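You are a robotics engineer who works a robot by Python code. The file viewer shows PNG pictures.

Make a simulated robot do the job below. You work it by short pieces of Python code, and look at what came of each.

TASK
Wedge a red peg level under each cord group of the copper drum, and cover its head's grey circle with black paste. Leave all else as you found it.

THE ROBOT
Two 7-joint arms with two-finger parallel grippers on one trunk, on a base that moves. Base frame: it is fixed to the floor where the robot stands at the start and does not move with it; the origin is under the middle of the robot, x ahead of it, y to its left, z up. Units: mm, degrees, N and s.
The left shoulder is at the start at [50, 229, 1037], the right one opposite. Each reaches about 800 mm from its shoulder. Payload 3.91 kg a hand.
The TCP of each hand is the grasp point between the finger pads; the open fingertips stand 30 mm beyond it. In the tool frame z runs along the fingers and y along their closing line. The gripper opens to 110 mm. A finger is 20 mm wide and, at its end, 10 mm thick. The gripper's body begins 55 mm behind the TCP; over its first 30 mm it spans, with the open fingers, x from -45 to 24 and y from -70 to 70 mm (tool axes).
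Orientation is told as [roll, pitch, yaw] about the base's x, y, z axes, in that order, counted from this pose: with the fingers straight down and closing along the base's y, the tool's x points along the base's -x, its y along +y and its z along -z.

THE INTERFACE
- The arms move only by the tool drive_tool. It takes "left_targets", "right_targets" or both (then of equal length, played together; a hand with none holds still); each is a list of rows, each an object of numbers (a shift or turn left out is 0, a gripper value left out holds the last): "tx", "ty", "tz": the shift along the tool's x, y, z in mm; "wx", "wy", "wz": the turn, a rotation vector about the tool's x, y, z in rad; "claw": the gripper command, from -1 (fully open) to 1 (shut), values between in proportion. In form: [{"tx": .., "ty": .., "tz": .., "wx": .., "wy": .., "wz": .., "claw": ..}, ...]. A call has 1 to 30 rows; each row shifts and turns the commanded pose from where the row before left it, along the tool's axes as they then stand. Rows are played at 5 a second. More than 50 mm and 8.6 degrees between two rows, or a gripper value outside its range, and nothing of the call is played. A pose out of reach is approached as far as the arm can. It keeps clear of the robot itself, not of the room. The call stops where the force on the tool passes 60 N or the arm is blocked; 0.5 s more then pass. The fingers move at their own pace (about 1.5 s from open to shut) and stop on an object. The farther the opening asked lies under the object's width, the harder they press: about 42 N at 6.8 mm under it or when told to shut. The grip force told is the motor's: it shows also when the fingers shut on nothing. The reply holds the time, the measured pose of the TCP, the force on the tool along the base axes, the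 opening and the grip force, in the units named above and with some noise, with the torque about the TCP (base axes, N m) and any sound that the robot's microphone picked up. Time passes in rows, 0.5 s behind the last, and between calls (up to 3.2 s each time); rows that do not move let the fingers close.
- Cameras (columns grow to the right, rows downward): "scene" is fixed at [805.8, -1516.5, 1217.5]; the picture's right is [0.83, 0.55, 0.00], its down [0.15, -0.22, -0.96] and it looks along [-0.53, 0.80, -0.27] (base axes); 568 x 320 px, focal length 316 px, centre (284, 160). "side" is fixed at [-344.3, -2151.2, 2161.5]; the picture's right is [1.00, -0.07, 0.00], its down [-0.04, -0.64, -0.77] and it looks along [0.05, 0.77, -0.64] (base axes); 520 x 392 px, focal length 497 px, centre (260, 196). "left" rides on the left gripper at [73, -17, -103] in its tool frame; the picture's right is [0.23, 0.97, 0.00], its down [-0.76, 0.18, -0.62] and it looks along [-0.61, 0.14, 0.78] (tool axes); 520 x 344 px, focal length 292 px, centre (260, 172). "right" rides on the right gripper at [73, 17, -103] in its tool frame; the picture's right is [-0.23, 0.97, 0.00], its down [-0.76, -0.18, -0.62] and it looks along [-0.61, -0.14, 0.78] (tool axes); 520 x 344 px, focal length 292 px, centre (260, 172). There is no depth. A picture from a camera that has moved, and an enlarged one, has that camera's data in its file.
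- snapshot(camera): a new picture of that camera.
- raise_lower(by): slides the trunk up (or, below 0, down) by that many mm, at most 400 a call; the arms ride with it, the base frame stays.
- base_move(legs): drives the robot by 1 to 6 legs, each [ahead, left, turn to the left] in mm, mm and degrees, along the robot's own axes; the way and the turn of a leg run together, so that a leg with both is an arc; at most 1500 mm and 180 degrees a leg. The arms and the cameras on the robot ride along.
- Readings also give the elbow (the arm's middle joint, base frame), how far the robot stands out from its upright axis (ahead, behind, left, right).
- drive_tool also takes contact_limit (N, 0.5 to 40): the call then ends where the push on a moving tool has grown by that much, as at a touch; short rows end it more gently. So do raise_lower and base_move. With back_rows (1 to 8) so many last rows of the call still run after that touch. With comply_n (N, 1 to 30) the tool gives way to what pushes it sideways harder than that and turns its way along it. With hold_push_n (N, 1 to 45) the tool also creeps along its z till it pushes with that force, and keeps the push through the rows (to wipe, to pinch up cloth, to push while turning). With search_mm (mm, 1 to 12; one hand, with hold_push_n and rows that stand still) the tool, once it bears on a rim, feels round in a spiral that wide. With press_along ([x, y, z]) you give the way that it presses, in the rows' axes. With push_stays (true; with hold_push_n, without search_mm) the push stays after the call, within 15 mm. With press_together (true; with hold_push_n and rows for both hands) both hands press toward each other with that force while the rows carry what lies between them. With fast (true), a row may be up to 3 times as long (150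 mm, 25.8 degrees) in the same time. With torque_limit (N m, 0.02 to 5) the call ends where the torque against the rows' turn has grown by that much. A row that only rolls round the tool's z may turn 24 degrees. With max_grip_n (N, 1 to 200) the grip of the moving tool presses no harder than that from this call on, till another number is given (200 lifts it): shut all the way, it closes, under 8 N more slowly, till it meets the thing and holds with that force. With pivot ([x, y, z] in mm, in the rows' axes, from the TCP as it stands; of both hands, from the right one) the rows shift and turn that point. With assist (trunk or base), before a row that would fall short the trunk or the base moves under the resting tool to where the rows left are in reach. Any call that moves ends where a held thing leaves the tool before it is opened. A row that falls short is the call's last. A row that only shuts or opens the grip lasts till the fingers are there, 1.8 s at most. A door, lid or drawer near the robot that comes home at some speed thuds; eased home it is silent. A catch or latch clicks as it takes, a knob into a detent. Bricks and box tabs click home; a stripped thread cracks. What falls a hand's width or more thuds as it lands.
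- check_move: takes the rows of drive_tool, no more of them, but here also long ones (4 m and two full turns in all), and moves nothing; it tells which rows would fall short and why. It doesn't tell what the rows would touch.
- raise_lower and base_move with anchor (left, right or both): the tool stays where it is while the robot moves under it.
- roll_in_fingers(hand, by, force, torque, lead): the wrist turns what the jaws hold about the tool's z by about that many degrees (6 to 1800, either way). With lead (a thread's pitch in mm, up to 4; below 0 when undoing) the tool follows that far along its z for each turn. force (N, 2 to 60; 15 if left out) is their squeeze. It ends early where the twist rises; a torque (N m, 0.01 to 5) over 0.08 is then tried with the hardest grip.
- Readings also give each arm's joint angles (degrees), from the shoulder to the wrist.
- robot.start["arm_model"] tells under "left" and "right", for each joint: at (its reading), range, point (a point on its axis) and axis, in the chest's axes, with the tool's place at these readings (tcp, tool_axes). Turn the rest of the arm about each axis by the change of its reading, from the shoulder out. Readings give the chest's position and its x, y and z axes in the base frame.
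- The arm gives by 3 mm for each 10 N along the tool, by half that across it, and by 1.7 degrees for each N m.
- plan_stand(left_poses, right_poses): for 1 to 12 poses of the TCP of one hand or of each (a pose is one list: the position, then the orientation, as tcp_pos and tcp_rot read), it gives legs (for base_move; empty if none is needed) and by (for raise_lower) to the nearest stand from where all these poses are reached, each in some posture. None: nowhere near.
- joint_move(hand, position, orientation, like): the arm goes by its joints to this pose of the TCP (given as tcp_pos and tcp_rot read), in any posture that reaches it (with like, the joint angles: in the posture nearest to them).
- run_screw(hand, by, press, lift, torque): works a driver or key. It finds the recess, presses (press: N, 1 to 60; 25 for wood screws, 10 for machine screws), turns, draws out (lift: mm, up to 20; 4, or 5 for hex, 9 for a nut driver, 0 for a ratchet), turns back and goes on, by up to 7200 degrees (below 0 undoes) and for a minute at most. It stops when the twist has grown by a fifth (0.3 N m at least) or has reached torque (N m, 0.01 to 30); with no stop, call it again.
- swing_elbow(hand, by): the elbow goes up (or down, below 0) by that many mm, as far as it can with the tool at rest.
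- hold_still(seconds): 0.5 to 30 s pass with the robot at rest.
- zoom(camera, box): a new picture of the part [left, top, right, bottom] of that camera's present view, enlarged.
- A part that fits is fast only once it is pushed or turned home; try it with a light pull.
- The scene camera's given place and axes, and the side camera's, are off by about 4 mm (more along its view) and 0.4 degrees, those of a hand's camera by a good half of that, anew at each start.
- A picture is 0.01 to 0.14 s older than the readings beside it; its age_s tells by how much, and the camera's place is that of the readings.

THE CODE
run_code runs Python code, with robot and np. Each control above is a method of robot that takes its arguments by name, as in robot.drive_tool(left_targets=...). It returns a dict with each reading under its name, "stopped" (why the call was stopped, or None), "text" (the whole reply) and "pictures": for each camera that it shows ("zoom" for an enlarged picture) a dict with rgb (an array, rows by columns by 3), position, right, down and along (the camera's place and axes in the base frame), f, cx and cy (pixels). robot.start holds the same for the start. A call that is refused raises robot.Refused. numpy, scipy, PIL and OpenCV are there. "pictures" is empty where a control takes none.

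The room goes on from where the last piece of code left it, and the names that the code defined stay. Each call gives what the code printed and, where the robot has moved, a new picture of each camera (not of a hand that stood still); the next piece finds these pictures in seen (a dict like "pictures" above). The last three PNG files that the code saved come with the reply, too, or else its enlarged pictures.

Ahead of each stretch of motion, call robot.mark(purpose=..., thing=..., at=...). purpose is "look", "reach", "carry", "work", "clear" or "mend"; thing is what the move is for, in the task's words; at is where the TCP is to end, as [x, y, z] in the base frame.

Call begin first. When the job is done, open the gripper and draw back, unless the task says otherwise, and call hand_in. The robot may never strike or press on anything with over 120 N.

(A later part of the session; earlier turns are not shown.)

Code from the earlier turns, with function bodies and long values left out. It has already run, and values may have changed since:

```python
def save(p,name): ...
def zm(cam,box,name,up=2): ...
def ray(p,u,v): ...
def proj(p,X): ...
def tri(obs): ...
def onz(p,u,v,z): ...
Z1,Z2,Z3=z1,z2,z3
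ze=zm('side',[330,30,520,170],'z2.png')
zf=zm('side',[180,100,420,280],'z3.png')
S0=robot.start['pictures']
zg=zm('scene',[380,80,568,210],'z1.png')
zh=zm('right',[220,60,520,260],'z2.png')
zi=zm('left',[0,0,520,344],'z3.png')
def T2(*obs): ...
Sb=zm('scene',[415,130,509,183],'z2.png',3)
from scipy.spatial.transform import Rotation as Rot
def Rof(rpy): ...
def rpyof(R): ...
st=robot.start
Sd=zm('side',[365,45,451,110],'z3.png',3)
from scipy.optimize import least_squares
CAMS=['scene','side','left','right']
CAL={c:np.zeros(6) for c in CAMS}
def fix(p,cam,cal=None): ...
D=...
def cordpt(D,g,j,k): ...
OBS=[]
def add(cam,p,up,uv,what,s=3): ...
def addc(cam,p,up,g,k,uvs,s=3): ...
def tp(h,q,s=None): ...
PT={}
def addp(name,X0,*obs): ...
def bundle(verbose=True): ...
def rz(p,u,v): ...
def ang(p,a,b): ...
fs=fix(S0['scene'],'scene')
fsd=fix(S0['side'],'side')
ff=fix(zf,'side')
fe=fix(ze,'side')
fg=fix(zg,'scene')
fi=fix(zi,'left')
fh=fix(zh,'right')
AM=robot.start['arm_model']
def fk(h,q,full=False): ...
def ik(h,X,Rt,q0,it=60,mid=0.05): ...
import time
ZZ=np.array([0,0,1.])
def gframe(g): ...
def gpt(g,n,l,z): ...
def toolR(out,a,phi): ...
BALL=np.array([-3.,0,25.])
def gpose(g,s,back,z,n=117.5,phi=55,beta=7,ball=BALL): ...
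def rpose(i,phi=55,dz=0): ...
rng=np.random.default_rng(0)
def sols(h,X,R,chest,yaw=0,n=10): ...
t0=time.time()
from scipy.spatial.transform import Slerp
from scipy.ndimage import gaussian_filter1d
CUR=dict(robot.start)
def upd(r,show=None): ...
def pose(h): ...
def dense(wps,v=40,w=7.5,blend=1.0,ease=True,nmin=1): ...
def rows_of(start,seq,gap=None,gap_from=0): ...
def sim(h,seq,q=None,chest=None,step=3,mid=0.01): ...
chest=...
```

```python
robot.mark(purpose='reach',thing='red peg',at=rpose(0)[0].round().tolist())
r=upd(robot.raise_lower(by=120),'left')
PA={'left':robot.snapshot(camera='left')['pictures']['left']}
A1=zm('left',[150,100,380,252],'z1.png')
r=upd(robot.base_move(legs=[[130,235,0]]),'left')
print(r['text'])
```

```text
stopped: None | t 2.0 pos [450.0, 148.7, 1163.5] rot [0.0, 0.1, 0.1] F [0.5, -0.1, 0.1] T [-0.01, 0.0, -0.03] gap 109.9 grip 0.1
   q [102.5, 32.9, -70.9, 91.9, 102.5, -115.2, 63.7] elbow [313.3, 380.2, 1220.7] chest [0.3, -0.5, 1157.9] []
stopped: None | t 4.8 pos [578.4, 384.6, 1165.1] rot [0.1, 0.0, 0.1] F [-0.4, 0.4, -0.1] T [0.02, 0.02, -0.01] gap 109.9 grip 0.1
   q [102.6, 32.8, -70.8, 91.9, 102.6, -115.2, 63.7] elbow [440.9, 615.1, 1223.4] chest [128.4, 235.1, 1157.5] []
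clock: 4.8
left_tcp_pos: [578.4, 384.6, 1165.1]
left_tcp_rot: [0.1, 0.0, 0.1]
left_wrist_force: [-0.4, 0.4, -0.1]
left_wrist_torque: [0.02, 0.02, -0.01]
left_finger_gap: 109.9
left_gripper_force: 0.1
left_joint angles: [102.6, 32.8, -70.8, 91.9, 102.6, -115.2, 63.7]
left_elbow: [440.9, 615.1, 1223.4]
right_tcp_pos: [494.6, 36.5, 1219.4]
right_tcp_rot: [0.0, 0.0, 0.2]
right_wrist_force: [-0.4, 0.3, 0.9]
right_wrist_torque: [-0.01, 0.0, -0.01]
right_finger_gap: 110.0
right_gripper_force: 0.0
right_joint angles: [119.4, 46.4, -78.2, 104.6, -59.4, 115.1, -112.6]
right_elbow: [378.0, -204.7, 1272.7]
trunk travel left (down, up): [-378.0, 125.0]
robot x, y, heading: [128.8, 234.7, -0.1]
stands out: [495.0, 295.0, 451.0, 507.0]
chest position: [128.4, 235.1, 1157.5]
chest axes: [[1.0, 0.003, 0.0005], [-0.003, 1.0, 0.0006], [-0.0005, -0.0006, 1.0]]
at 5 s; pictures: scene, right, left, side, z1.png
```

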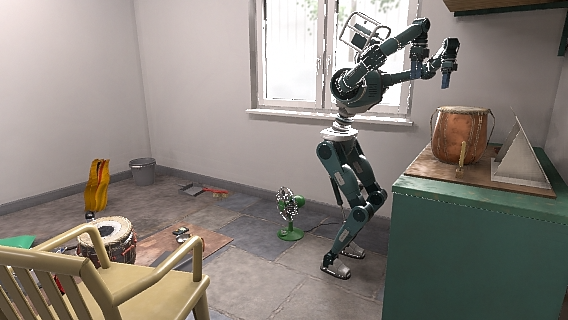

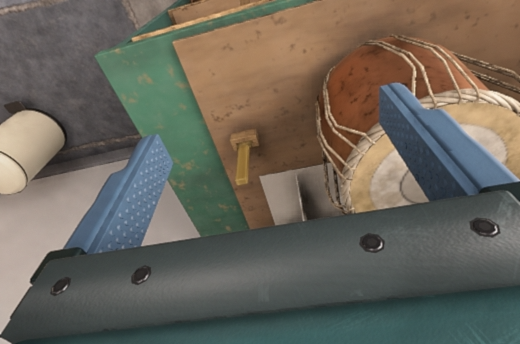

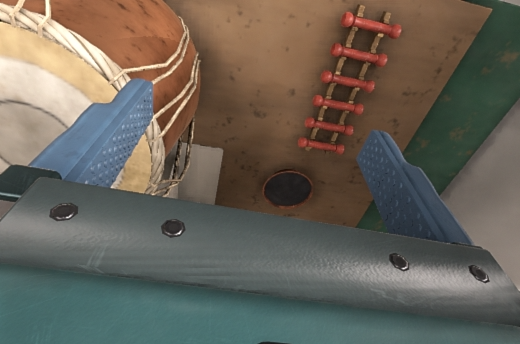

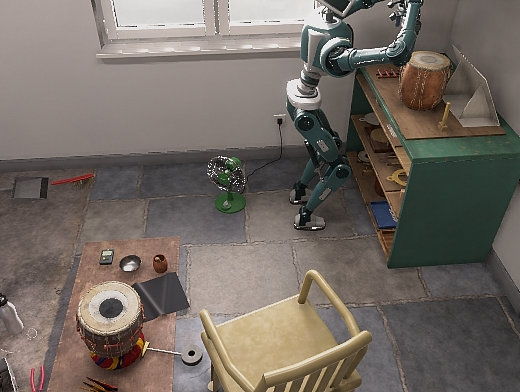

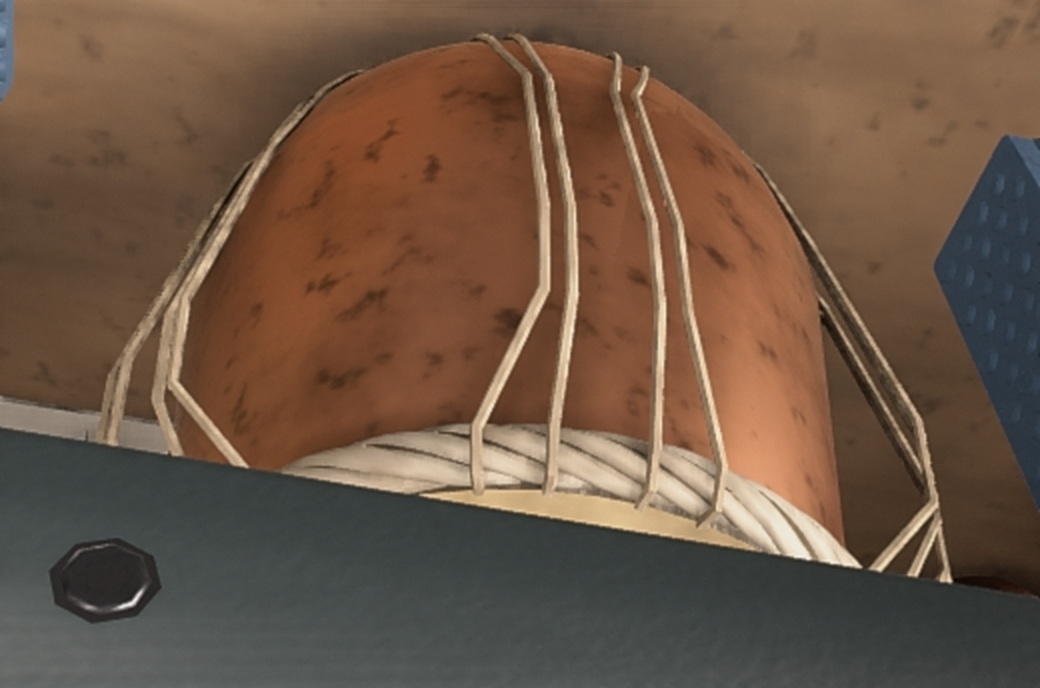

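```python
B1=zm('left',[220,0,460,159],'z1.png',3)
B2=zm('left',[40,0,360,212],'z2.png',3)
B3=zm('right',[220,20,520,218],'z3.png',3)
B0=dict(seen)
```

```text
at 5 s; pictures: z1.png, z2.png, z3.png
```

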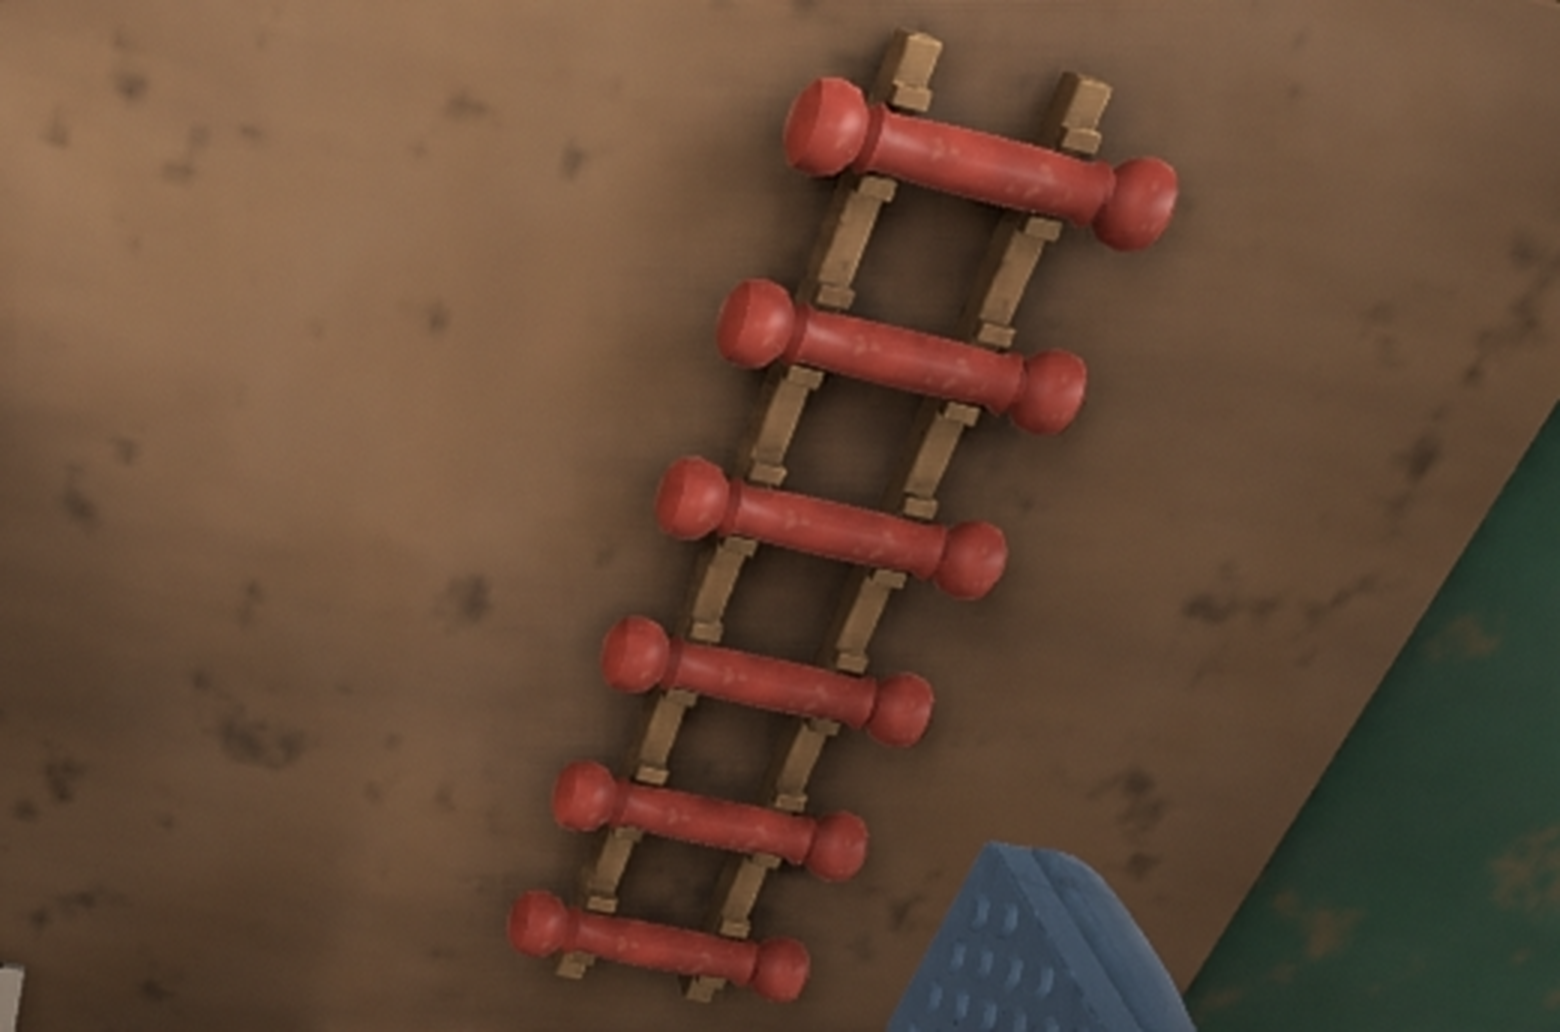

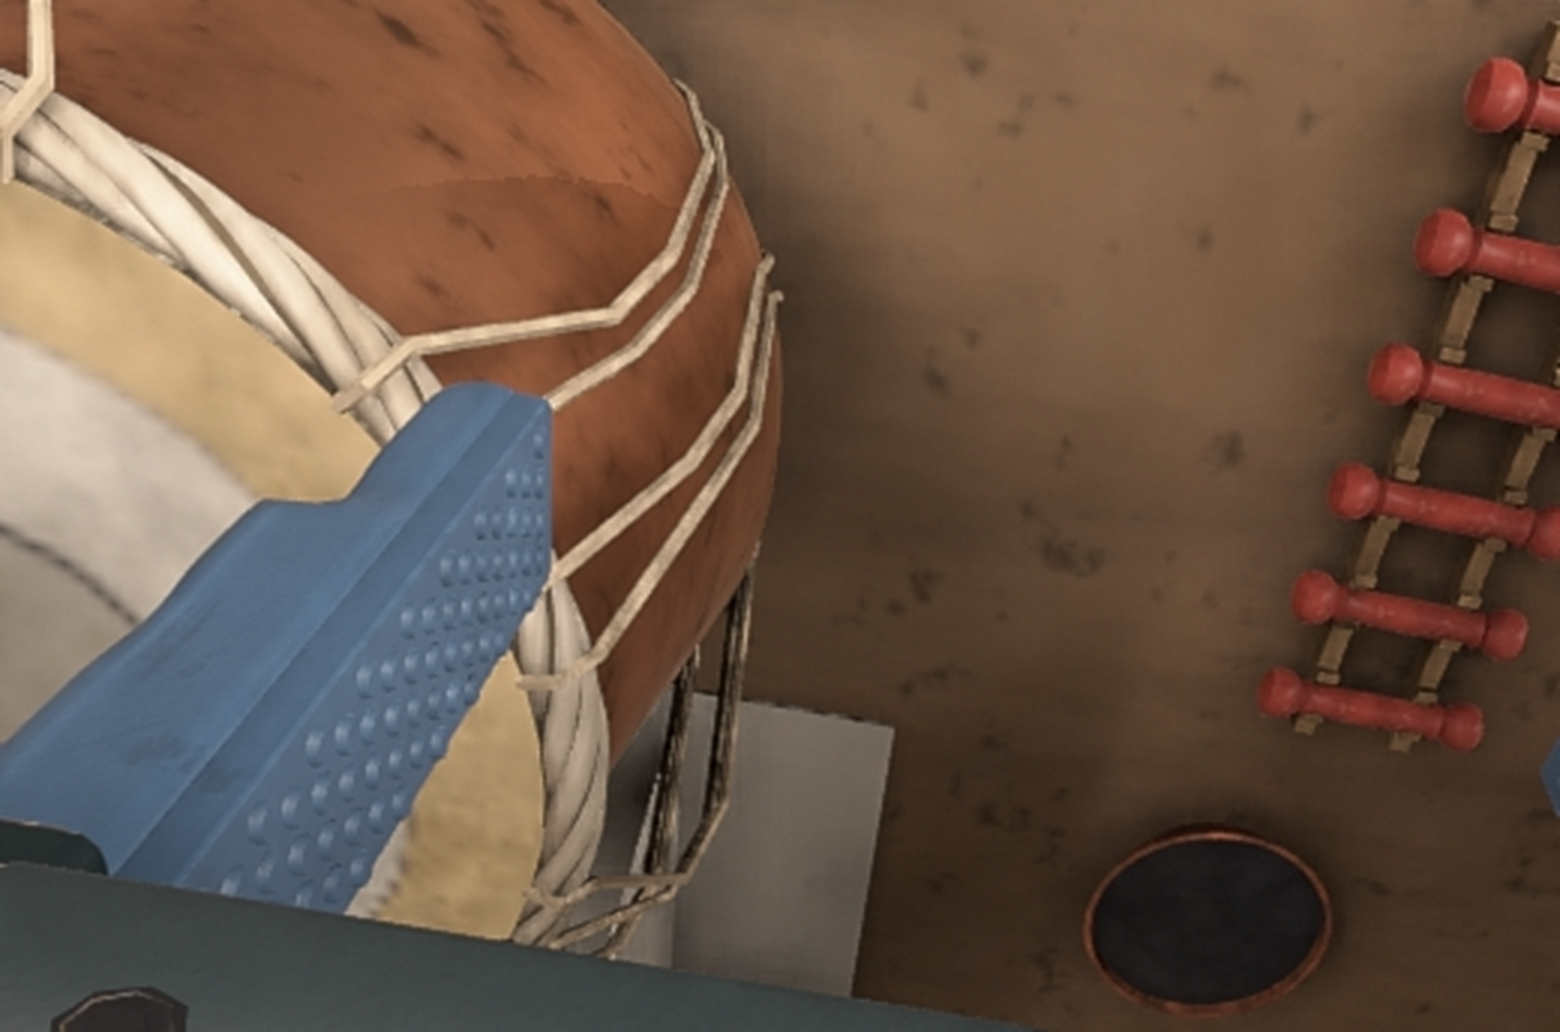

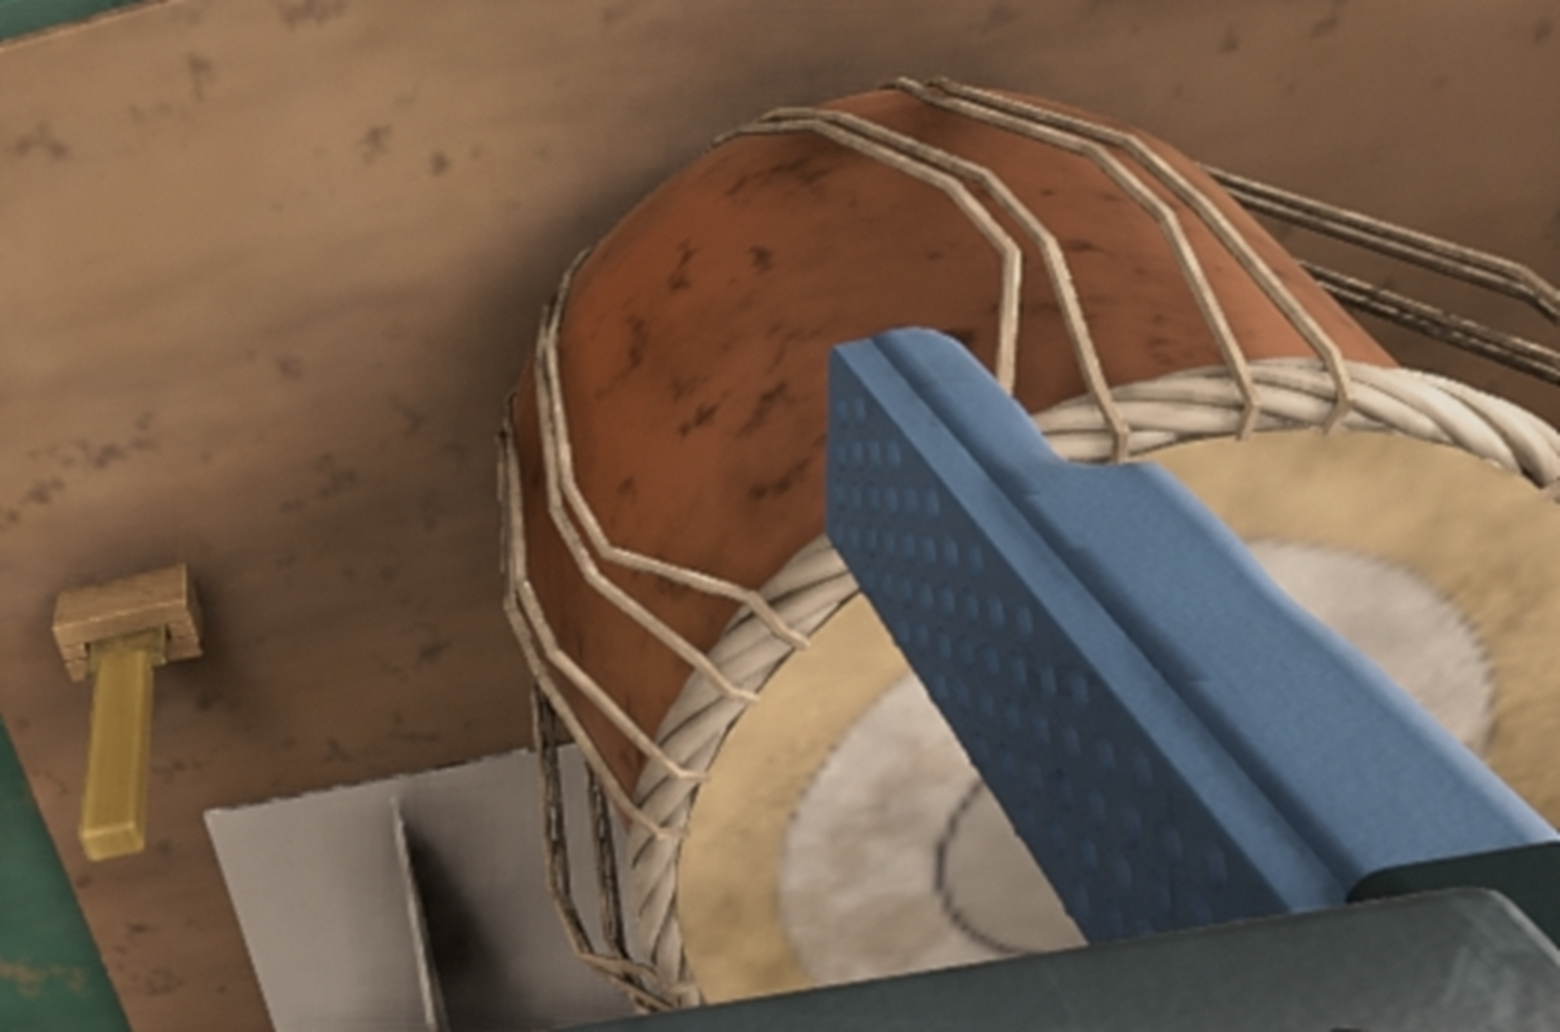

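```python
addc('left',A1,2,180,4,[(638,96),(615,90),(549,79),(527,75)],3)
addc('left',A1,2,180,2,[None,None,(572,297),(543,288)],3)
addc('left',A1,2,180,3,[(678,226),(651,221),None,None],4)
addc('left',A1,2,-120,2,[(174,381),(159,398),None,None],3)
addc('left',B2,3,120,2,[None,(692,463),(637,348),(616,316)],3)
addc('left',B2,3,120,3,[(752,428),(740,394),(689,290),(668,259)],3)
addc('left',B2,3,120,4,[None,None,(722,172),(709,150)],4)
addc('right',B3,3,180,2,[None,(1166,213),(1047,241),(1013,252)],3)
addc('right',B3,3,180,3,[(1128,141),(1093,149),(984,174),(949,184)],3)
addc('right',B3,3,-120,2,[(606,551),(591,575),(550,652),None],3)
addc('right',B3,3,-120,3,[(569,490),(557,511),(519,585),None],3)
addp('stop',0,('right',B3,3,(112,840)))
RB=[(827,127),(756,323),(693,497),(636,654),(585,795),(537,922)];LB=[(1136,203),(1048,391),(971,559),(901,709),(837,846),(780,969)]
addp('p1r',0,('left',B1,3,RB[0]))
addp('p1l',(561,578,811),('left',B1,3,LB[0]),('side',Sd,3,(254,472)))
addp('p2r',(602,500,811),('left',B1,3,RB[1]),('left',Z3,2,(735,326)))
addp('p2l',(602,578,811),('left',B1,3,LB[1]),('left',Z3,2,(962,366)))
addp('p3l',(642,578,811),('left',B1,3,LB[2]),('left',Z3,2,(867,459)))
addp('p4l',(682,578,811),('left',B1,3,LB[3]),('left',Z3,2,(780,544)))
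addp('cbn',(840,-46,792),('right',B3,3,(205,813)),('scene',zg,2,(757,493)),('side',ze,2,(729,540)))
addp('cbf',(835,366,792),('left',B2,3,(894,728)),('scene',Sb,3,(1378,499)))
bundle()
f1=fix(B1,'left');zz=np.mean([PT[k][2] for k in PT if k[0]=='p'])
for a,b in zip(RB,LB): print(onz(f1,a[0]/3,a[1]/3,zz),onz(f1,b[0]/3,b[1]/3,zz))
f2=fix(B2,'left')
for z in (815,820):
    pts=np.array([onz(f2,u/3,v/3,z) for u,v in [(1084,928),(1215,829),(1333,915),(1205,1015)]])
    so=least_squares(lambda x:np.linalg.norm(pts[:,:2]-x[:2],axis=1)-x[2],[880,520,40]);print('bowl',z,so.x,so.fun)
```

```text
scene [ 3.32 -0.94 -9.29 -0.17  0.05  0.26]
side [ 2.99 -0.88  4.44 -0.07 -0.15 -0.02]
left [ 0.65 -0.05  1.55  0.01 -0.2  -0.11]
right [-4.87 -0.43  1.82  0.19  0.3   0.09]
{'cx': (688.8, 0.5), 'cy': (204.5, 0.6), 'yaw': (1.2, 0.1), 'r0': (107.0, 0.3), 'z0': (1051.9, 0.6), 'a1': (6.2, 0.1), 'a2': (15.5, 0.2), 'n2i': (129.9, 0.4), 'n2o': (129.5, 0.4), 'z2': (1012.9, 0.6), 'n3i': (133.4, 0.4), 'n3o': (132.9, 0.4), 'z3': (981.6, 0.7), 'n4i': (119.7, 0.6), 'n4o': (120.0, 0.6), 'z4': (885.7, 0.8), 'l1': (11.1, 0.1), 'l2': (18.1, 0.2)}
{'board': [520.5, -126.5, 790.2], 'cab': [513.6, -276.7, 776.8], 'block': [717.6, -79.8, 791.5], 'p1r': [563.1, 505.8, 807.9], 'stop': [728.5, -53.6, 940.0], 'sbot': [729.7, -52.9, 836.0], 'cardn': [884.8, -46.2, 1055.6], 'cardf': [874.7, 366.8, 1055.6], 'cardb': [1033.9, -45.3, 794.7], 'p1l': [561.3, 579.1, 808.9], 'p2r': [605.7, 507.3, 805.9], 'p2l': [603.1, 579.9, 808.9], 'p3l': [645.2, 581.3, 808.3], 'p4l': [687.3, 582.0, 808.2], 'cbn': [841.2, -47.3, 793.6], 'cbf': [833.3, 369.1, 793.8]}
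rms 0.6884553665911592
side ('c', -60, 2, 2) [ 0.44 -2.57]
side ('k', array([ 439.7,  204.1, 1013.7])) [ 2.09 -0.1 ]
left ('p', 'p1r') [2.32 0.06]
left ('c', 180, 2, 2) [-0.26 -2.28]
left ('c', 120, 2, 4) [-0.14  3.42]
right ('c', -120, 0, 3) [-0.28 -2.19]
[562.9 506.  808. ] [561.3 579.5 808. ]
[605.  506.8 808. ] [603.5 580.2 808. ]
[646.9 507.7 808. ] [645.6 581.3 808. ]
[689.1 508.5 808. ] [687.6 582.  808. ]
[731.2 509.4 808. ] [730.1 582.8 808. ]
[773.1 509.6 808. ] [772.2 583.7 808. ]
bowl 815 [889.48 515.65  53.25] [-0.13  0.14 -0.14  0.13]
bowl 820 [885.27 514.    52.67] [-0.1   0.11 -0.1   0.1 ]
at 5 s; pictures: none, as the robot has not moved
```

```python
fl=fix(B0['left'],'left');print('wall edge',onz(fl,519,53,777),onz(fl,437,190,777))
PEG=[np.array([561.3+42.15*i,579.4+.85*i,808]) for i in range(6)]
AX=np.array([.021,-1,0]);AX/=np.linalg.norm(AX)
def rpose(i,phi=55,dz=0,back=0):
    R=toolR(ZZ,AX,phi);return PEG[i]+dz*ZZ-back*AX-R@BALL,R
seq=dense([pose('left'),rpose(0,dz=110,back=8),rpose(0,dz=30,back=5)],blend=1.5)
print(len(seq));sim('left',seq)
print(robot.check_move(left_targets=rows_of(pose('left'),seq,31))['text'])
```

```text
wall edge [548.3 805.6 777. ] [842.6 854.2 777. ]
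18
0 [ 578.  394. 1156.] [ 103.   35.  -73.   92.  105. -113.   65.] err 0.0 marg 2 elbow [ 433.  629. 1222.] wrist [ 583.  399. 1345.]
3 [ 574.  439. 1108.] [  98.   47.  -76.   94.  112. -105.   74.] err 0.0 marg 10 elbow [ 399.  679. 1193.] wrist [ 602.  480. 1292.]
6 [ 570.  485. 1061.] [ 89.  58. -76.  94. 117. -97.  79.] err 0.0 marg 18 elbow [ 358.  717. 1161.] wrist [ 607.  563. 1230.]
9 [ 567.  530. 1013.] [ 78.  67. -74.  90. 124. -90.  82.] err 0.0 marg 25 elbow [ 316.  742. 1135.] wrist [ 599.  644. 1162.]
12 [563. 575. 964.] [ 65.  72. -70.  85. 132. -83.  82.] err 0.0 marg 32 elbow [ 281.  754. 1117.] wrist [ 578.  717. 1090.]
15 [561. 601. 891.] [ 50.  71. -66.  76. 138. -78.  78.] err 0.0 marg 26 elbow [ 273.  752. 1089.] wrist [ 560.  755. 1002.]
17 [561. 603. 855.] [ 44.  68. -62.  72. 136. -77.  75.] err 0.0 marg 28 elbow [ 276.  745. 1068.] wrist [558. 759. 964.]
every row is in reach
at 5 s; pictures: scene, side
```

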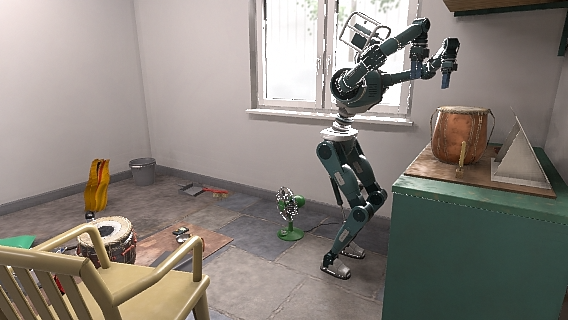

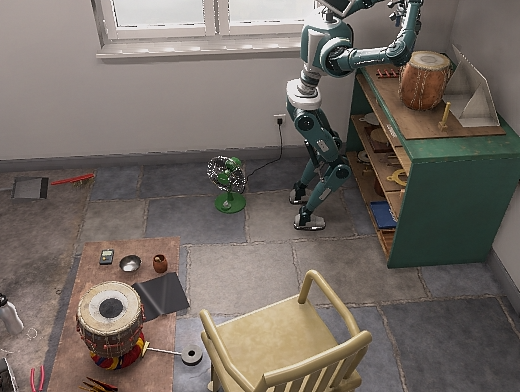

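```python
W1=zm('left',[280,0,520,230],'z1.png',2)
print({k:W1[k] for k in('f','cx','cy')})
W2=zm('side',[330,0,480,110],'z2.png',2)
```

```text
{'f': 436.2, 'cx': 131.1, 'cy': 257.3}
at 5 s; pictures: z1.png, z2.png
```

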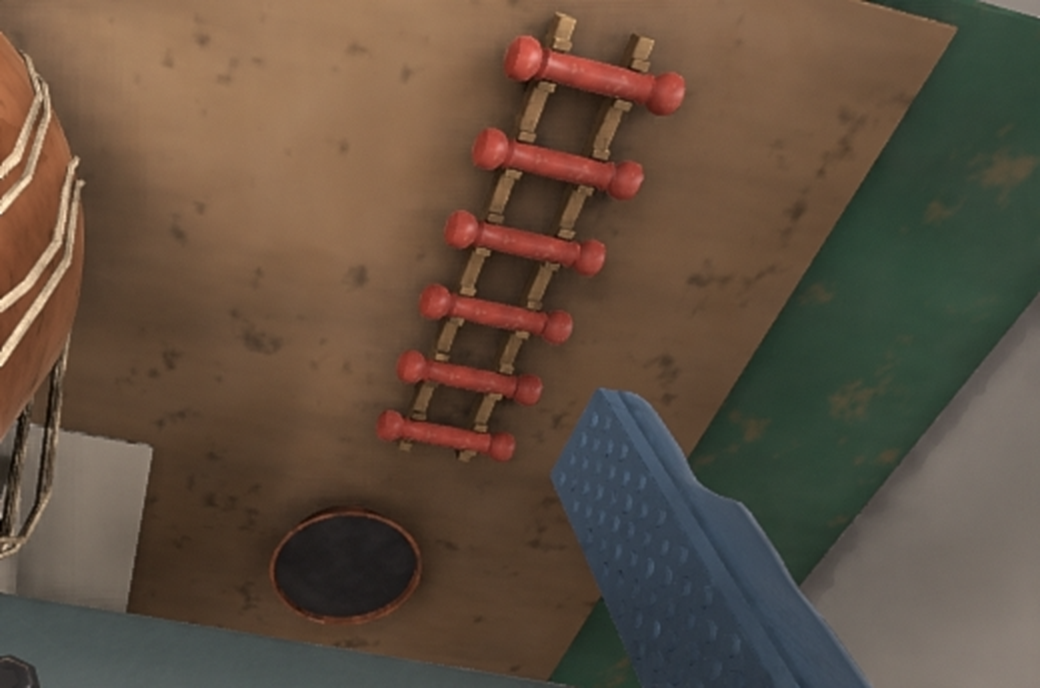

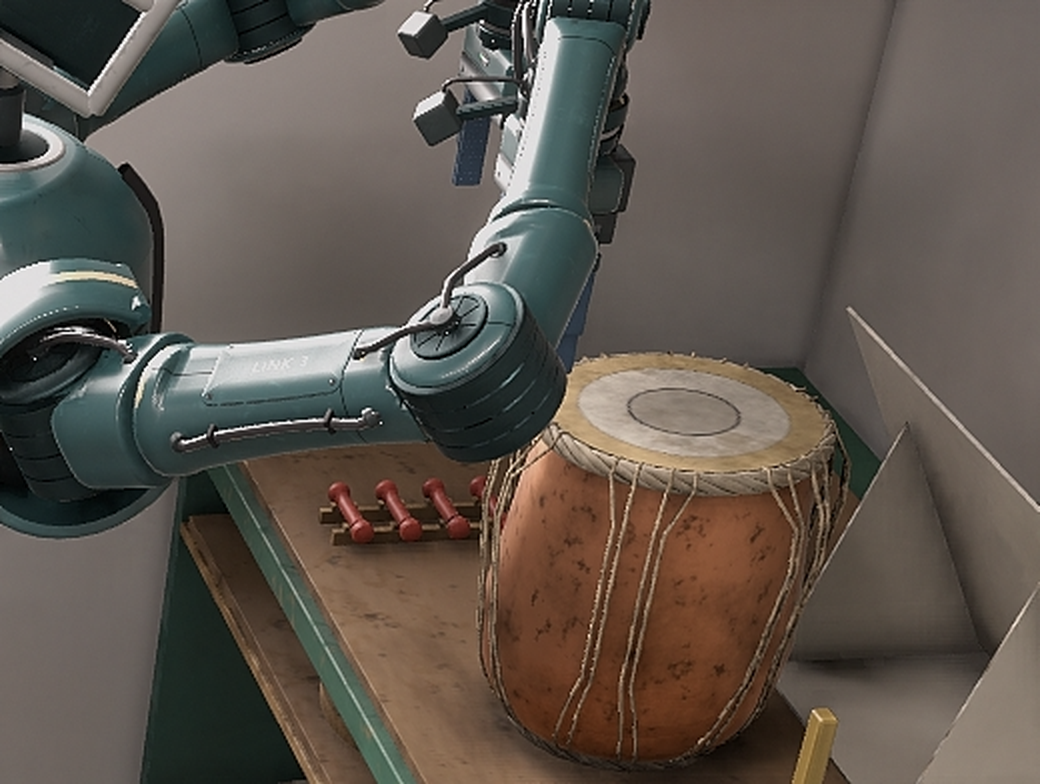

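```python
fw=fix(W1,'left');e1=onz(fw,1039/2,296/2,777);e2=onz(fw,803/2,584/2,777);print(e1,e2)
def go(h,wps,gap=None,gap_from=0,v=40,w=7.5,blend=1.0,ease=True,nmin=1,hold=0,show=True,**kw):
    seq=dense([pose(h)]+list(wps),v,w,blend,ease,nmin);seq+= [seq[-1]]*hold
    rows=rows_of(pose(h),seq,gap,gap_from)
    for i in range(0,len(rows),30):
        r=upd(robot.drive_tool(**{h+'_targets':rows[i:i+30]},**kw),h if show else None)
        if r['stopped']: break
    p,R=pose(h);print('   miss',(p-seq[-1][0]).round(1),np.degrees(Rot.from_matrix(R@seq[-1][1].T).as_rotvec()).round(1),'rows',len(rows))
    return r
if min(e1[1],e2[1])>850:
    robot.mark(purpose='reach',thing='red peg',at=rpose(0)[0].round().tolist())
    r=go('left',[rpose(0,dz=110,back=8),rpose(0,dz=30,back=5)],gap=32,blend=1.5)
    print(r['text'])
    C1=zm('left',[130,0,390,172],'z1.png',2)
```

```text
[615.  867.4 777. ] [854.8 872.2 777. ]
stopped: None | t 8.8 pos [557.5, 606.4, 855.3] rot [0.0, 55.0, 91.4] F [0.8, -0.4, 0.4] T [-0.01, 0.01, 0.0] gap 32.6 grip 0.0
   q [52.7, 69.7, -75.3, 72.1, 142.3, -74.5, 72.1] elbow [279.9, 749.4, 1083.0] chest [129.6, 235.1, 1157.9] []
   miss [-3.3  3.2  0.5] [-0.  -0.   0.2] rows 18
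clock: 8.8
left_tcp_pos: [557.5, 606.4, 855.3]
left_tcp_rot: [0.0, 55.0, 91.4]
left_wrist_force: [0.8, -0.4, 0.4]
left_wrist_torque: [-0.01, 0.01, 0.0]
left_finger_gap: 32.6
left_gripper_force: 0.0
left_joint angles: [52.7, 69.7, -75.3, 72.1, 142.3, -74.5, 72.1]
left_elbow: [279.9, 749.4, 1083.0]
right_tcp_pos: [495.9, 36.1, 1218.7]
right_tcp_rot: [0.0, 0.0, 0.2]
right_wrist_force: [-0.3, -0.9, 0.5]
right_wrist_torque: [-0.01, 0.0, 0.0]
right_finger_gap: 110.0
right_gripper_force: 0.2
right_joint angles: [119.5, 46.3, -78.2, 104.5, -59.4, 115.1, -112.6]
right_elbow: [375.7, -203.3, 1273.7]
left joints allow a turn about the tool's z of: [250.0, -100.0]
trunk travel left (down, up): [-378.0, 125.0]
robot x, y, heading: [128.9, 235.0, -0.1]
stands out: [487.0, 295.0, 577.0, 506.0]
chest position: [129.6, 235.1, 1157.9]
chest axes: [[1.0, 0.0031, -0.0001], [-0.0031, 1.0, 0.0001], [0.0001, -0.0001, 1.0]]
at 9 s; pictures: scene, left, side, z1.png
```

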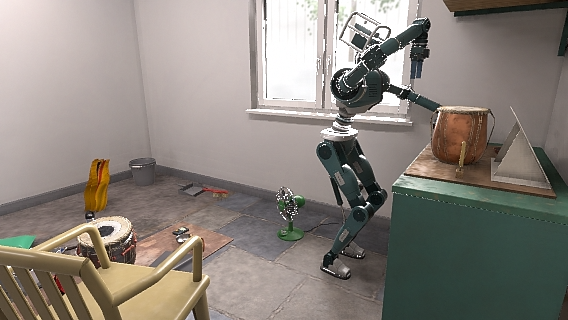

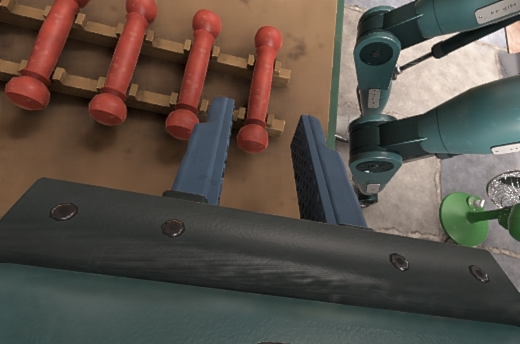

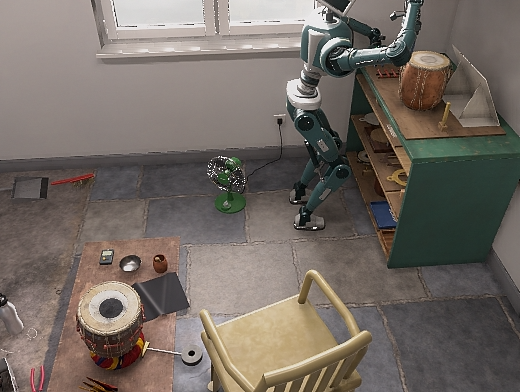

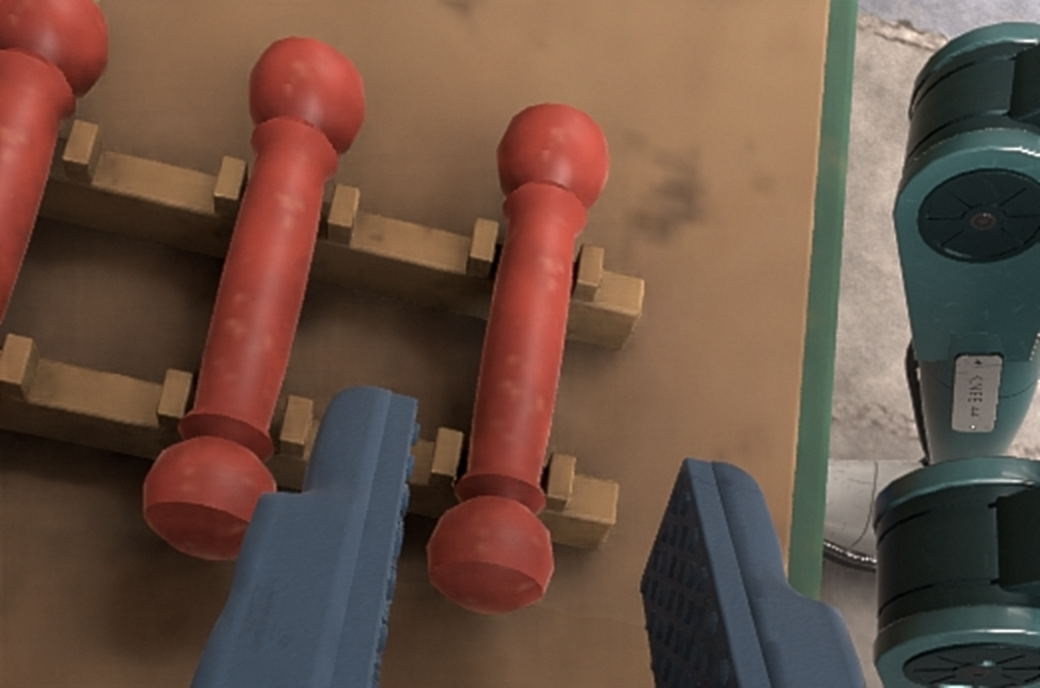

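```python
fc=fix(C1,'left')
print((proj(fc,PEG[0])*2).round(),(proj(fc,PEG[0]+73.5*AX)*2).round(),(proj(fc,PEG[1])*2).round(),(proj(fc,PEG[1]+73.5*AX)*2).round())
for uv in [(490,553),(552,157),(210,497),(307,96)]: print(onz(fc,uv[0]/2,uv[1]/2,808))
print('knob dia',np.linalg.norm(onz(fc,427/2,547/2,808)-onz(fc,554/2,565/2,808)),'shaft',np.linalg.norm(onz(fc,483/2,345/2,808)-onz(fc,560/2,361/2,808)))
print(tri([(fc,490/2,553/2),(f1,1136/3,203/3)]),tri([(fc,552/2,157/2),(f1,827/3,127/3)]))
r=robot.snapshot(camera='left');print({k:v for k,v in r.items() if k not in('pictures',)})
```

```text
[483. 581.] [545. 186.] [204. 525.] [299. 124.]
[561.  574.6 808. ]
[562.6 499.7 808. ]
[603.6 575.6 808. ]
[604.9 500.8 808. ]
knob dia 19.77321420508061 shaft 12.814054783713146
(array([561.1, 577. , 813.3]), [0.4, 0.4]) (array([562.7, 504.4, 813.2]), [0.4, 0.4])
{'stopped': None, 'text': 'taken', 'taken': ''}
at 9 s; pictures: none, as the robot has not moved
```

```python
for k,uv in [('p1l',(490,553)),('p1r',(552,157)),('p2l',(210,497)),('p2r',(307,96))]: add('left',C1,2,uv,('p',k),4)
for k,uv in [('p1l',(339,492)),('p1r',(362,531)),('p2l',(386,490)),('p2r',(410,529)),('p3l',(433,488))]: add('side',W2,2,uv,('p',k),2)
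g2=CUR['left_finger_gap']/2
add('left',C1,2,(417,399),tp('left',(10,-g2,30),CUR),4);add('left',C1,2,(685,458),tp('left',(10,g2,30),CUR),4);add('left',C1,2,(640,590),tp('left',(-10,g2,30),CUR),4)
OBS[:]=[o for o in OBS if not(o[5][0]=='c' and o[5][1:] in[(120,2,4),(-60,2,2)] and o[0] in('left','side'))]
bundle()
P,R=pose('left');print(R.T@(C1['position']-P), R.T@C1['along'])
```

```text
scene [ 2.32 -1.15 -8.97 -0.19  0.1   0.23]
side [ 2.03 -0.17  6.52 -0.03 -0.12  0.01]
left [ 0.88  1.2   0.61  0.07 -0.35 -0.13]
right [-4.67 -0.54  1.84  0.1   0.22  0.16]
{'cx': (689.1, 0.4), 'cy': (203.8, 0.5), 'yaw': (1.2, 0.1), 'r0': (107.0, 0.3), 'z0': (1052.4, 0.6), 'a1': (6.2, 0.1), 'a2': (15.5, 0.2), 'n2i': (129.8, 0.3), 'n2o': (129.4, 0.4), 'z2': (1013.5, 0.6), 'n3i': (133.3, 0.4), 'n3o': (132.8, 0.4), 'z3': (982.2, 0.7), 'n4i': (119.4, 0.6), 'n4o': (119.7, 0.6), 'z4': (886.3, 0.8), 'l1': (11.1, 0.1), 'l2': (18.1, 0.2)}
{'board': [520.6, -127.4, 791.4], 'cab': [513.8, -277.1, 777.3], 'block': [717.8, -80.3, 792.1], 'p1r': [563.1, 503.2, 810.5], 'stop': [728.7, -54.2, 940.5], 'sbot': [730.0, -53.1, 836.4], 'cardn': [884.8, -46.9, 1056.1], 'cardf': [875.0, 365.8, 1056.3], 'cardb': [1034.2, -45.5, 795.2], 'p1l': [561.4, 577.2, 811.2], 'p2r': [605.0, 504.0, 810.3], 'p2l': [603.3, 578.0, 810.7], 'p3l': [645.7, 580.2, 809.1], 'p4l': [688.0, 581.3, 808.3], 'cbn': [841.4, -48.1, 794.4], 'cbf': [833.8, 367.8, 794.7]}
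rms 0.8160814610403834
left ('k', array([ 439.7,   94.1, 1013.7])) [ 2.48 -2.51]
left ('k', array([ 459.7,   94.1, 1013.7])) [ 2.38 -1.16]
left ('k', array([ 439.7,  204.1, 1013.7])) [-0.02 -2.43]
left ('p', 'p1r') [2.51 0.76]
left ('c', 180, 2, 2) [-0.31 -2.63]
left ('c', 120, 3, 4) [0.35 2.08]
right ('c', -120, 0, 3) [-0.31 -2.16]
left ('p', 'p1r') [-2.57 -0.59]
left ('p', 'p2r') [-2.55 -0.61]
left ('k', array([574.54, 576.5 , 846.28])) [3.45 4.45]
left ('k', array([541.95, 575.7 , 846.28])) [0.45 3.44]
left ('k', array([541.67, 587.17, 829.9 ])) [0.2  2.64]
[  74.49  -20.29 -101.26] [-0.61  0.14  0.78]
at 9 s; pictures: none, as the robot has not moved
```

```python
for i in range(4):
    p=robot.snapshot(camera='left')['pictures']['left'];print(p['position'],np.round(p['along'],4).tolist(),p['age_s'])
print(C1['position'],seen['left']['position'] if 'left' in seen else None)
print(robot.check_move(left_targets=[{'tx':0}]))
print('target',rpose(0,dz=30,back=5)[0])
for p in (B0['left'],B1,B2,W1): print(p['position'],np.round(p['along'],4).tolist())
for p in (PA['left'],A1): print(p['position'],np.round(p['along'],4).tolist())
for p in (B0['right'],B3,robot.snapshot(camera='right')['pictures']['right']): print(p['position'],np.round(p['along'],4).tolist())
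```

```text
[576.8 647.1 974.4] [-0.1352, -0.2962, -0.9455] 0.043
[576.8 647.1 974.4] [-0.1352, -0.2962, -0.9455] 0.043
[576.8 647.1 974.4] [-0.1352, -0.2962, -0.9455] 0.043
[576.8 647.1 974.4] [-0.1352, -0.2962, -0.9455] 0.043
[576.8 647.1 974.4] [576.8 647.1 974.4]
{'stopped': None, 'text': 'every row is in reach', 'every row is in reach': '', 'pictures': {}}
target [560.8  603.15 854.8 ]
[ 504.7  365.5 1268.4] [0.605, 0.1444, -0.783]
[ 504.7  365.5 1268.4] [0.605, 0.1444, -0.783]
[ 504.7  365.5 1268.4] [0.605, 0.1444, -0.783]
[ 504.7  365.5 1268.4] [0.605, 0.1444, -0.783]
[ 378.1  130.2 1265.6] [0.6061, 0.1431, -0.7825]
[ 378.1  130.2 1265.6] [0.6061, 0.1431, -0.7825]
[ 421.1   51.6 1322.1] [0.6082, -0.1395, -0.7815]
[ 421.1   51.6 1322.1] [0.6082, -0.1395, -0.7815]
[ 422.5   53.5 1322.7] [0.6081, -0.1419, -0.7811]
at 9 s; pictures: scene, side
```

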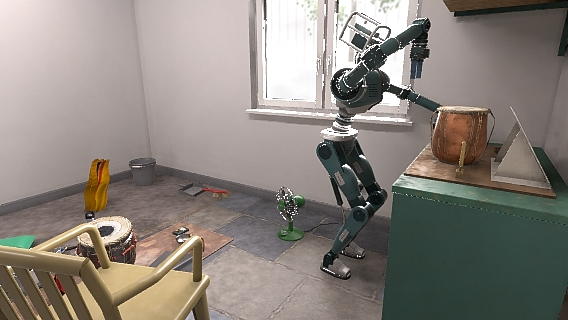

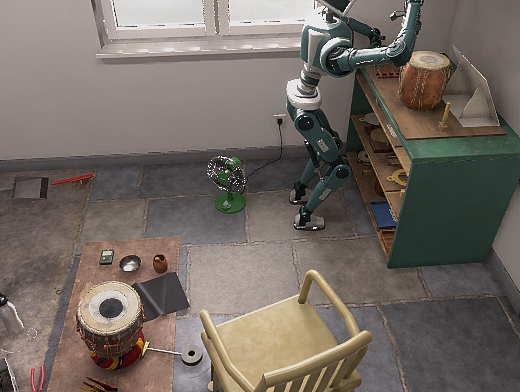

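```python
def ortho(M):
    U,_,V=np.linalg.svd(M);return U@V
MR={'left':ortho(np.array([[.228,.9737,0],[-.762,.1785,-.6225],[-.606,.142,.7827]]).T),'right':ortho(np.array([[-.228,.9737,0],[-.762,-.1785,-.6225],[-.606,-.142,.7827]]).T)}
MP={'left':np.array([73.,-17,-103]),'right':np.array([73.,17,-103])}
MG={'left':[np.array(x) for x in [(71.8,-19,-103.3),(71.9,-18.5,-102.1),(73.7,-19.1,-103.3),(74.5,-20.3,-101.3),(73,-17,-103),(73,-17,-103)]],'right':[np.array(x) for x in[(73.3,17.7,-101.9),(73.5,15.1,-102.7),(73.4,17.4,-104),(73,17,-103),(73,17,-103)]]}
def fuse(h,p,pos,rot):
    Rc=ortho(np.array([p['right'],p['down'],p['along']]).T@MR[h].T);R=ortho(Rc+Rof(rot))
    return (np.array(p['position'])-R@np.mean(MG[h],0)+np.array(pos))/2,R
GP={}
def key(p): return tuple(np.round(p['position'],1))
def reg(h,p,pos,rot): GP[key(p)]=fuse(h,p,pos,rot)
reg('left',S0['left'],[449.9,148.6,1044],[0,0,0]);reg('right',S0['right'],st['right_tcp_pos'],st['right_tcp_rot'])
reg('left',A1,[450,148.7,1163.5],[0,.1,.1]);reg('left',B1,[578.4,384.6,1165.1],[.1,0,.1]);reg('right',B3,[495.2,36.3,1219.1],[0,0,.2]);reg('left',C1,CUR['left_tcp_pos'],CUR['left_tcp_rot'])
GD={}
def camof(p,cam,P,R,cal=None):
    c=(cal or CAL)[cam];M=R@MR[cam];q={k:p[k] for k in('f','cx','cy')}
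    q['position']=P+R@MP[cam]+M@c[:3]
    q['right'],q['down'],q['along']=(M@Rot.from_rotvec(np.radians(c[3:])).as_matrix()).T
    return q
_fix0=fix
def fix(p,cam,cal=None,gd=None):
    if cam in('scene','side'): return _fix0(p,cam,cal)
    P,R=GP[key(p)];d=(gd or GD).get(key(p),np.zeros(6))
    return camof(p,cam,P+d[:3],Rot.from_rotvec(np.radians(d[3:])).as_matrix()@R,cal)
def tcam(p,cam,cal=None): return camof(p,cam,np.zeros(3),np.eye(3),cal)
for i,o in enumerate(OBS):
    if o[0] in('left','right') and o[5][0]=='k':
        s=CUR if o[1] is C1 else st
        OBS[i]=o[:5]+(('t',(Rof(s[o[0]+'_tcp_rot']).T@(o[5][1]-np.array(s[o[0]+'_tcp_pos']))).round(1)),)
def bundle(verbose=True):
    dk=list(D);pk=list(PT);gk=list({key(o[1]) for o in OBS if o[0] in('left','right') and o[5][0]!='t'})
    x0=np.concatenate([np.concatenate([CAL[c] for c in CAMS]),[D[k] for k in dk]]+[PT[k] for k in pk]+[GD.get(k,np.zeros(6)) for k in gk])
    n1=24+len(dk);n2=n1+3*len(pk)
    def un(x):
        return {c:x[6*i:6*i+6] for i,c in enumerate(CAMS)},dict(zip(dk,x[24:n1])),{k:x[n1+3*i:n1+3+3*i] for i,k in enumerate(pk)},{k:x[n2+6*i:n2+6+6*i] for i,k in enumerate(gk)}
    def res(x):
        cal,d,pt,gd=un(x);r=[];cache={}
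        for cam,p,u,v,s,w in OBS:
            X=cordpt(d,*w[1:]) if w[0]=='c' else (w[1] if w[0] in 'kt' else pt[w[1]])
            k=(id(p),w[0]=='t')
            if k not in cache: cache[k]=tcam(p,cam,cal) if k[1] else fix(p,cam,cal,gd)
            r+=list((proj(cache[k],X)-(u,v))/s)
        for c in CAMS: r+=list(cal[c]/(np.array([4,4,8,.4,.4,.4])*(1 if c in('scene','side') else .55)))
        for k in gk: r+=list(gd[k]/[.6,.6,.6,.06,.06,.06])
        return np.array(r)
    so=least_squares(res,x0,loss='soft_l1',max_nfev=30)
    cal,d,pt,gd=un(so.x);CAL.update(cal);D.update(d);PT.update(pt);GD.update(gd)
    sd=np.sqrt(np.diag(np.linalg.pinv(so.jac.T@so.jac)))
    for i,c in enumerate(CAMS): print(c,CAL[c],sd[6*i:6*i+6])
    print({k:(round(float(D[k]),1),round(float(sd[24+i]),1)) for i,k in enumerate(dk)})
    print({k:v.round(1).tolist() for k,v in PT.items()})
    for k in gk: print(np.array(k),gd[k])
    r=res(so.x)[:2*len(OBS)].reshape(-1,2);print('rms',np.sqrt((r**2).mean()))
    for o,e in zip(OBS,r):
        if np.abs(e).max()>2: print(o[0],o[5],e)
bundle()
print('tcp now',GP[key(C1)][0]+GD[key(C1)][:3])
```

```text
scene [ 1.79 -1.02 -6.13 -0.15  0.14  0.3 ] [2.25 2.33 3.97 0.09 0.1  0.08]
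side [ 2.64 -0.12  8.89 -0.01 -0.14  0.07] [3.3  3.12 5.9  0.07 0.07 0.1 ]
left [-1.81  0.49  1.89  0.13 -0.15 -0.03] [0.45 0.43 0.7  0.12 0.13 0.11]
right [-3.45 -1.5   2.69  0.07 -0.04  0.11] [0.62 0.66 0.84 0.14 0.15 0.14]
{'cx': (688.8, 0.5), 'cy': (203.7, 0.6), 'yaw': (1.1, 0.1), 'r0': (106.9, 0.3), 'z0': (1051.8, 0.5), 'a1': (6.2, 0.1), 'a2': (15.5, 0.2), 'n2i': (129.5, 0.4), 'n2o': (129.3, 0.4), 'z2': (1012.9, 0.5), 'n3i': (133.0, 0.4), 'n3o': (132.5, 0.5), 'z3': (981.6, 0.7), 'n4i': (119.6, 0.6), 'n4o': (119.9, 0.6), 'z4': (886.1, 0.8), 'l1': (11.1, 0.1), 'l2': (18.1, 0.2)}
{'board': [520.7, -127.6, 789.8], 'cab': [512.7, -278.1, 777.8], 'block': [716.7, -81.1, 792.1], 'p1r': [563.1, 504.0, 810.0], 'stop': [728.1, -53.9, 939.9], 'sbot': [729.1, -53.3, 836.2], 'cardn': [884.0, -47.2, 1055.3], 'cardf': [874.6, 365.7, 1055.5], 'cardb': [1032.8, -46.0, 794.7], 'p1l': [561.5, 577.6, 810.2], 'p2r': [604.8, 504.9, 809.8], 'p2l': [603.2, 578.6, 810.6], 'p3l': [644.8, 579.2, 810.9], 'p4l': [686.6, 579.9, 810.7], 'cbn': [840.3, -48.6, 794.2], 'cbf': [833.2, 368.2, 794.0]}
[ 421.1   51.6 1322.1] [-0.03  0.36  0.08  0.02 -0.01 -0.  ]
[ 377.9  130.1 1147. ] [ 0.07  0.14  0.36  0.03 -0.01 -0.03]
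[ 504.7  365.5 1268.4] [-0.23 -0.59 -0.02 -0.02  0.02  0.03]
[576.8 647.1 974.4] [ 0.35  0.13 -0.15  0.   -0.    0.  ]
[ 292.1 -182.  1202. ] [-0.13 -0.1  -0.1  -0.01  0.01 -0.01]
[ 378.1  130.2 1265.6] [-0.14 -0.21  0.16 -0.01  0.   -0.  ]
rms 0.5674156039066769
right ('c', -120, 0, 3) [-0.58 -2.19]
tcp now [558.76 605.57 855.36]
at 9 s; pictures: none, as the robot has not moved
```

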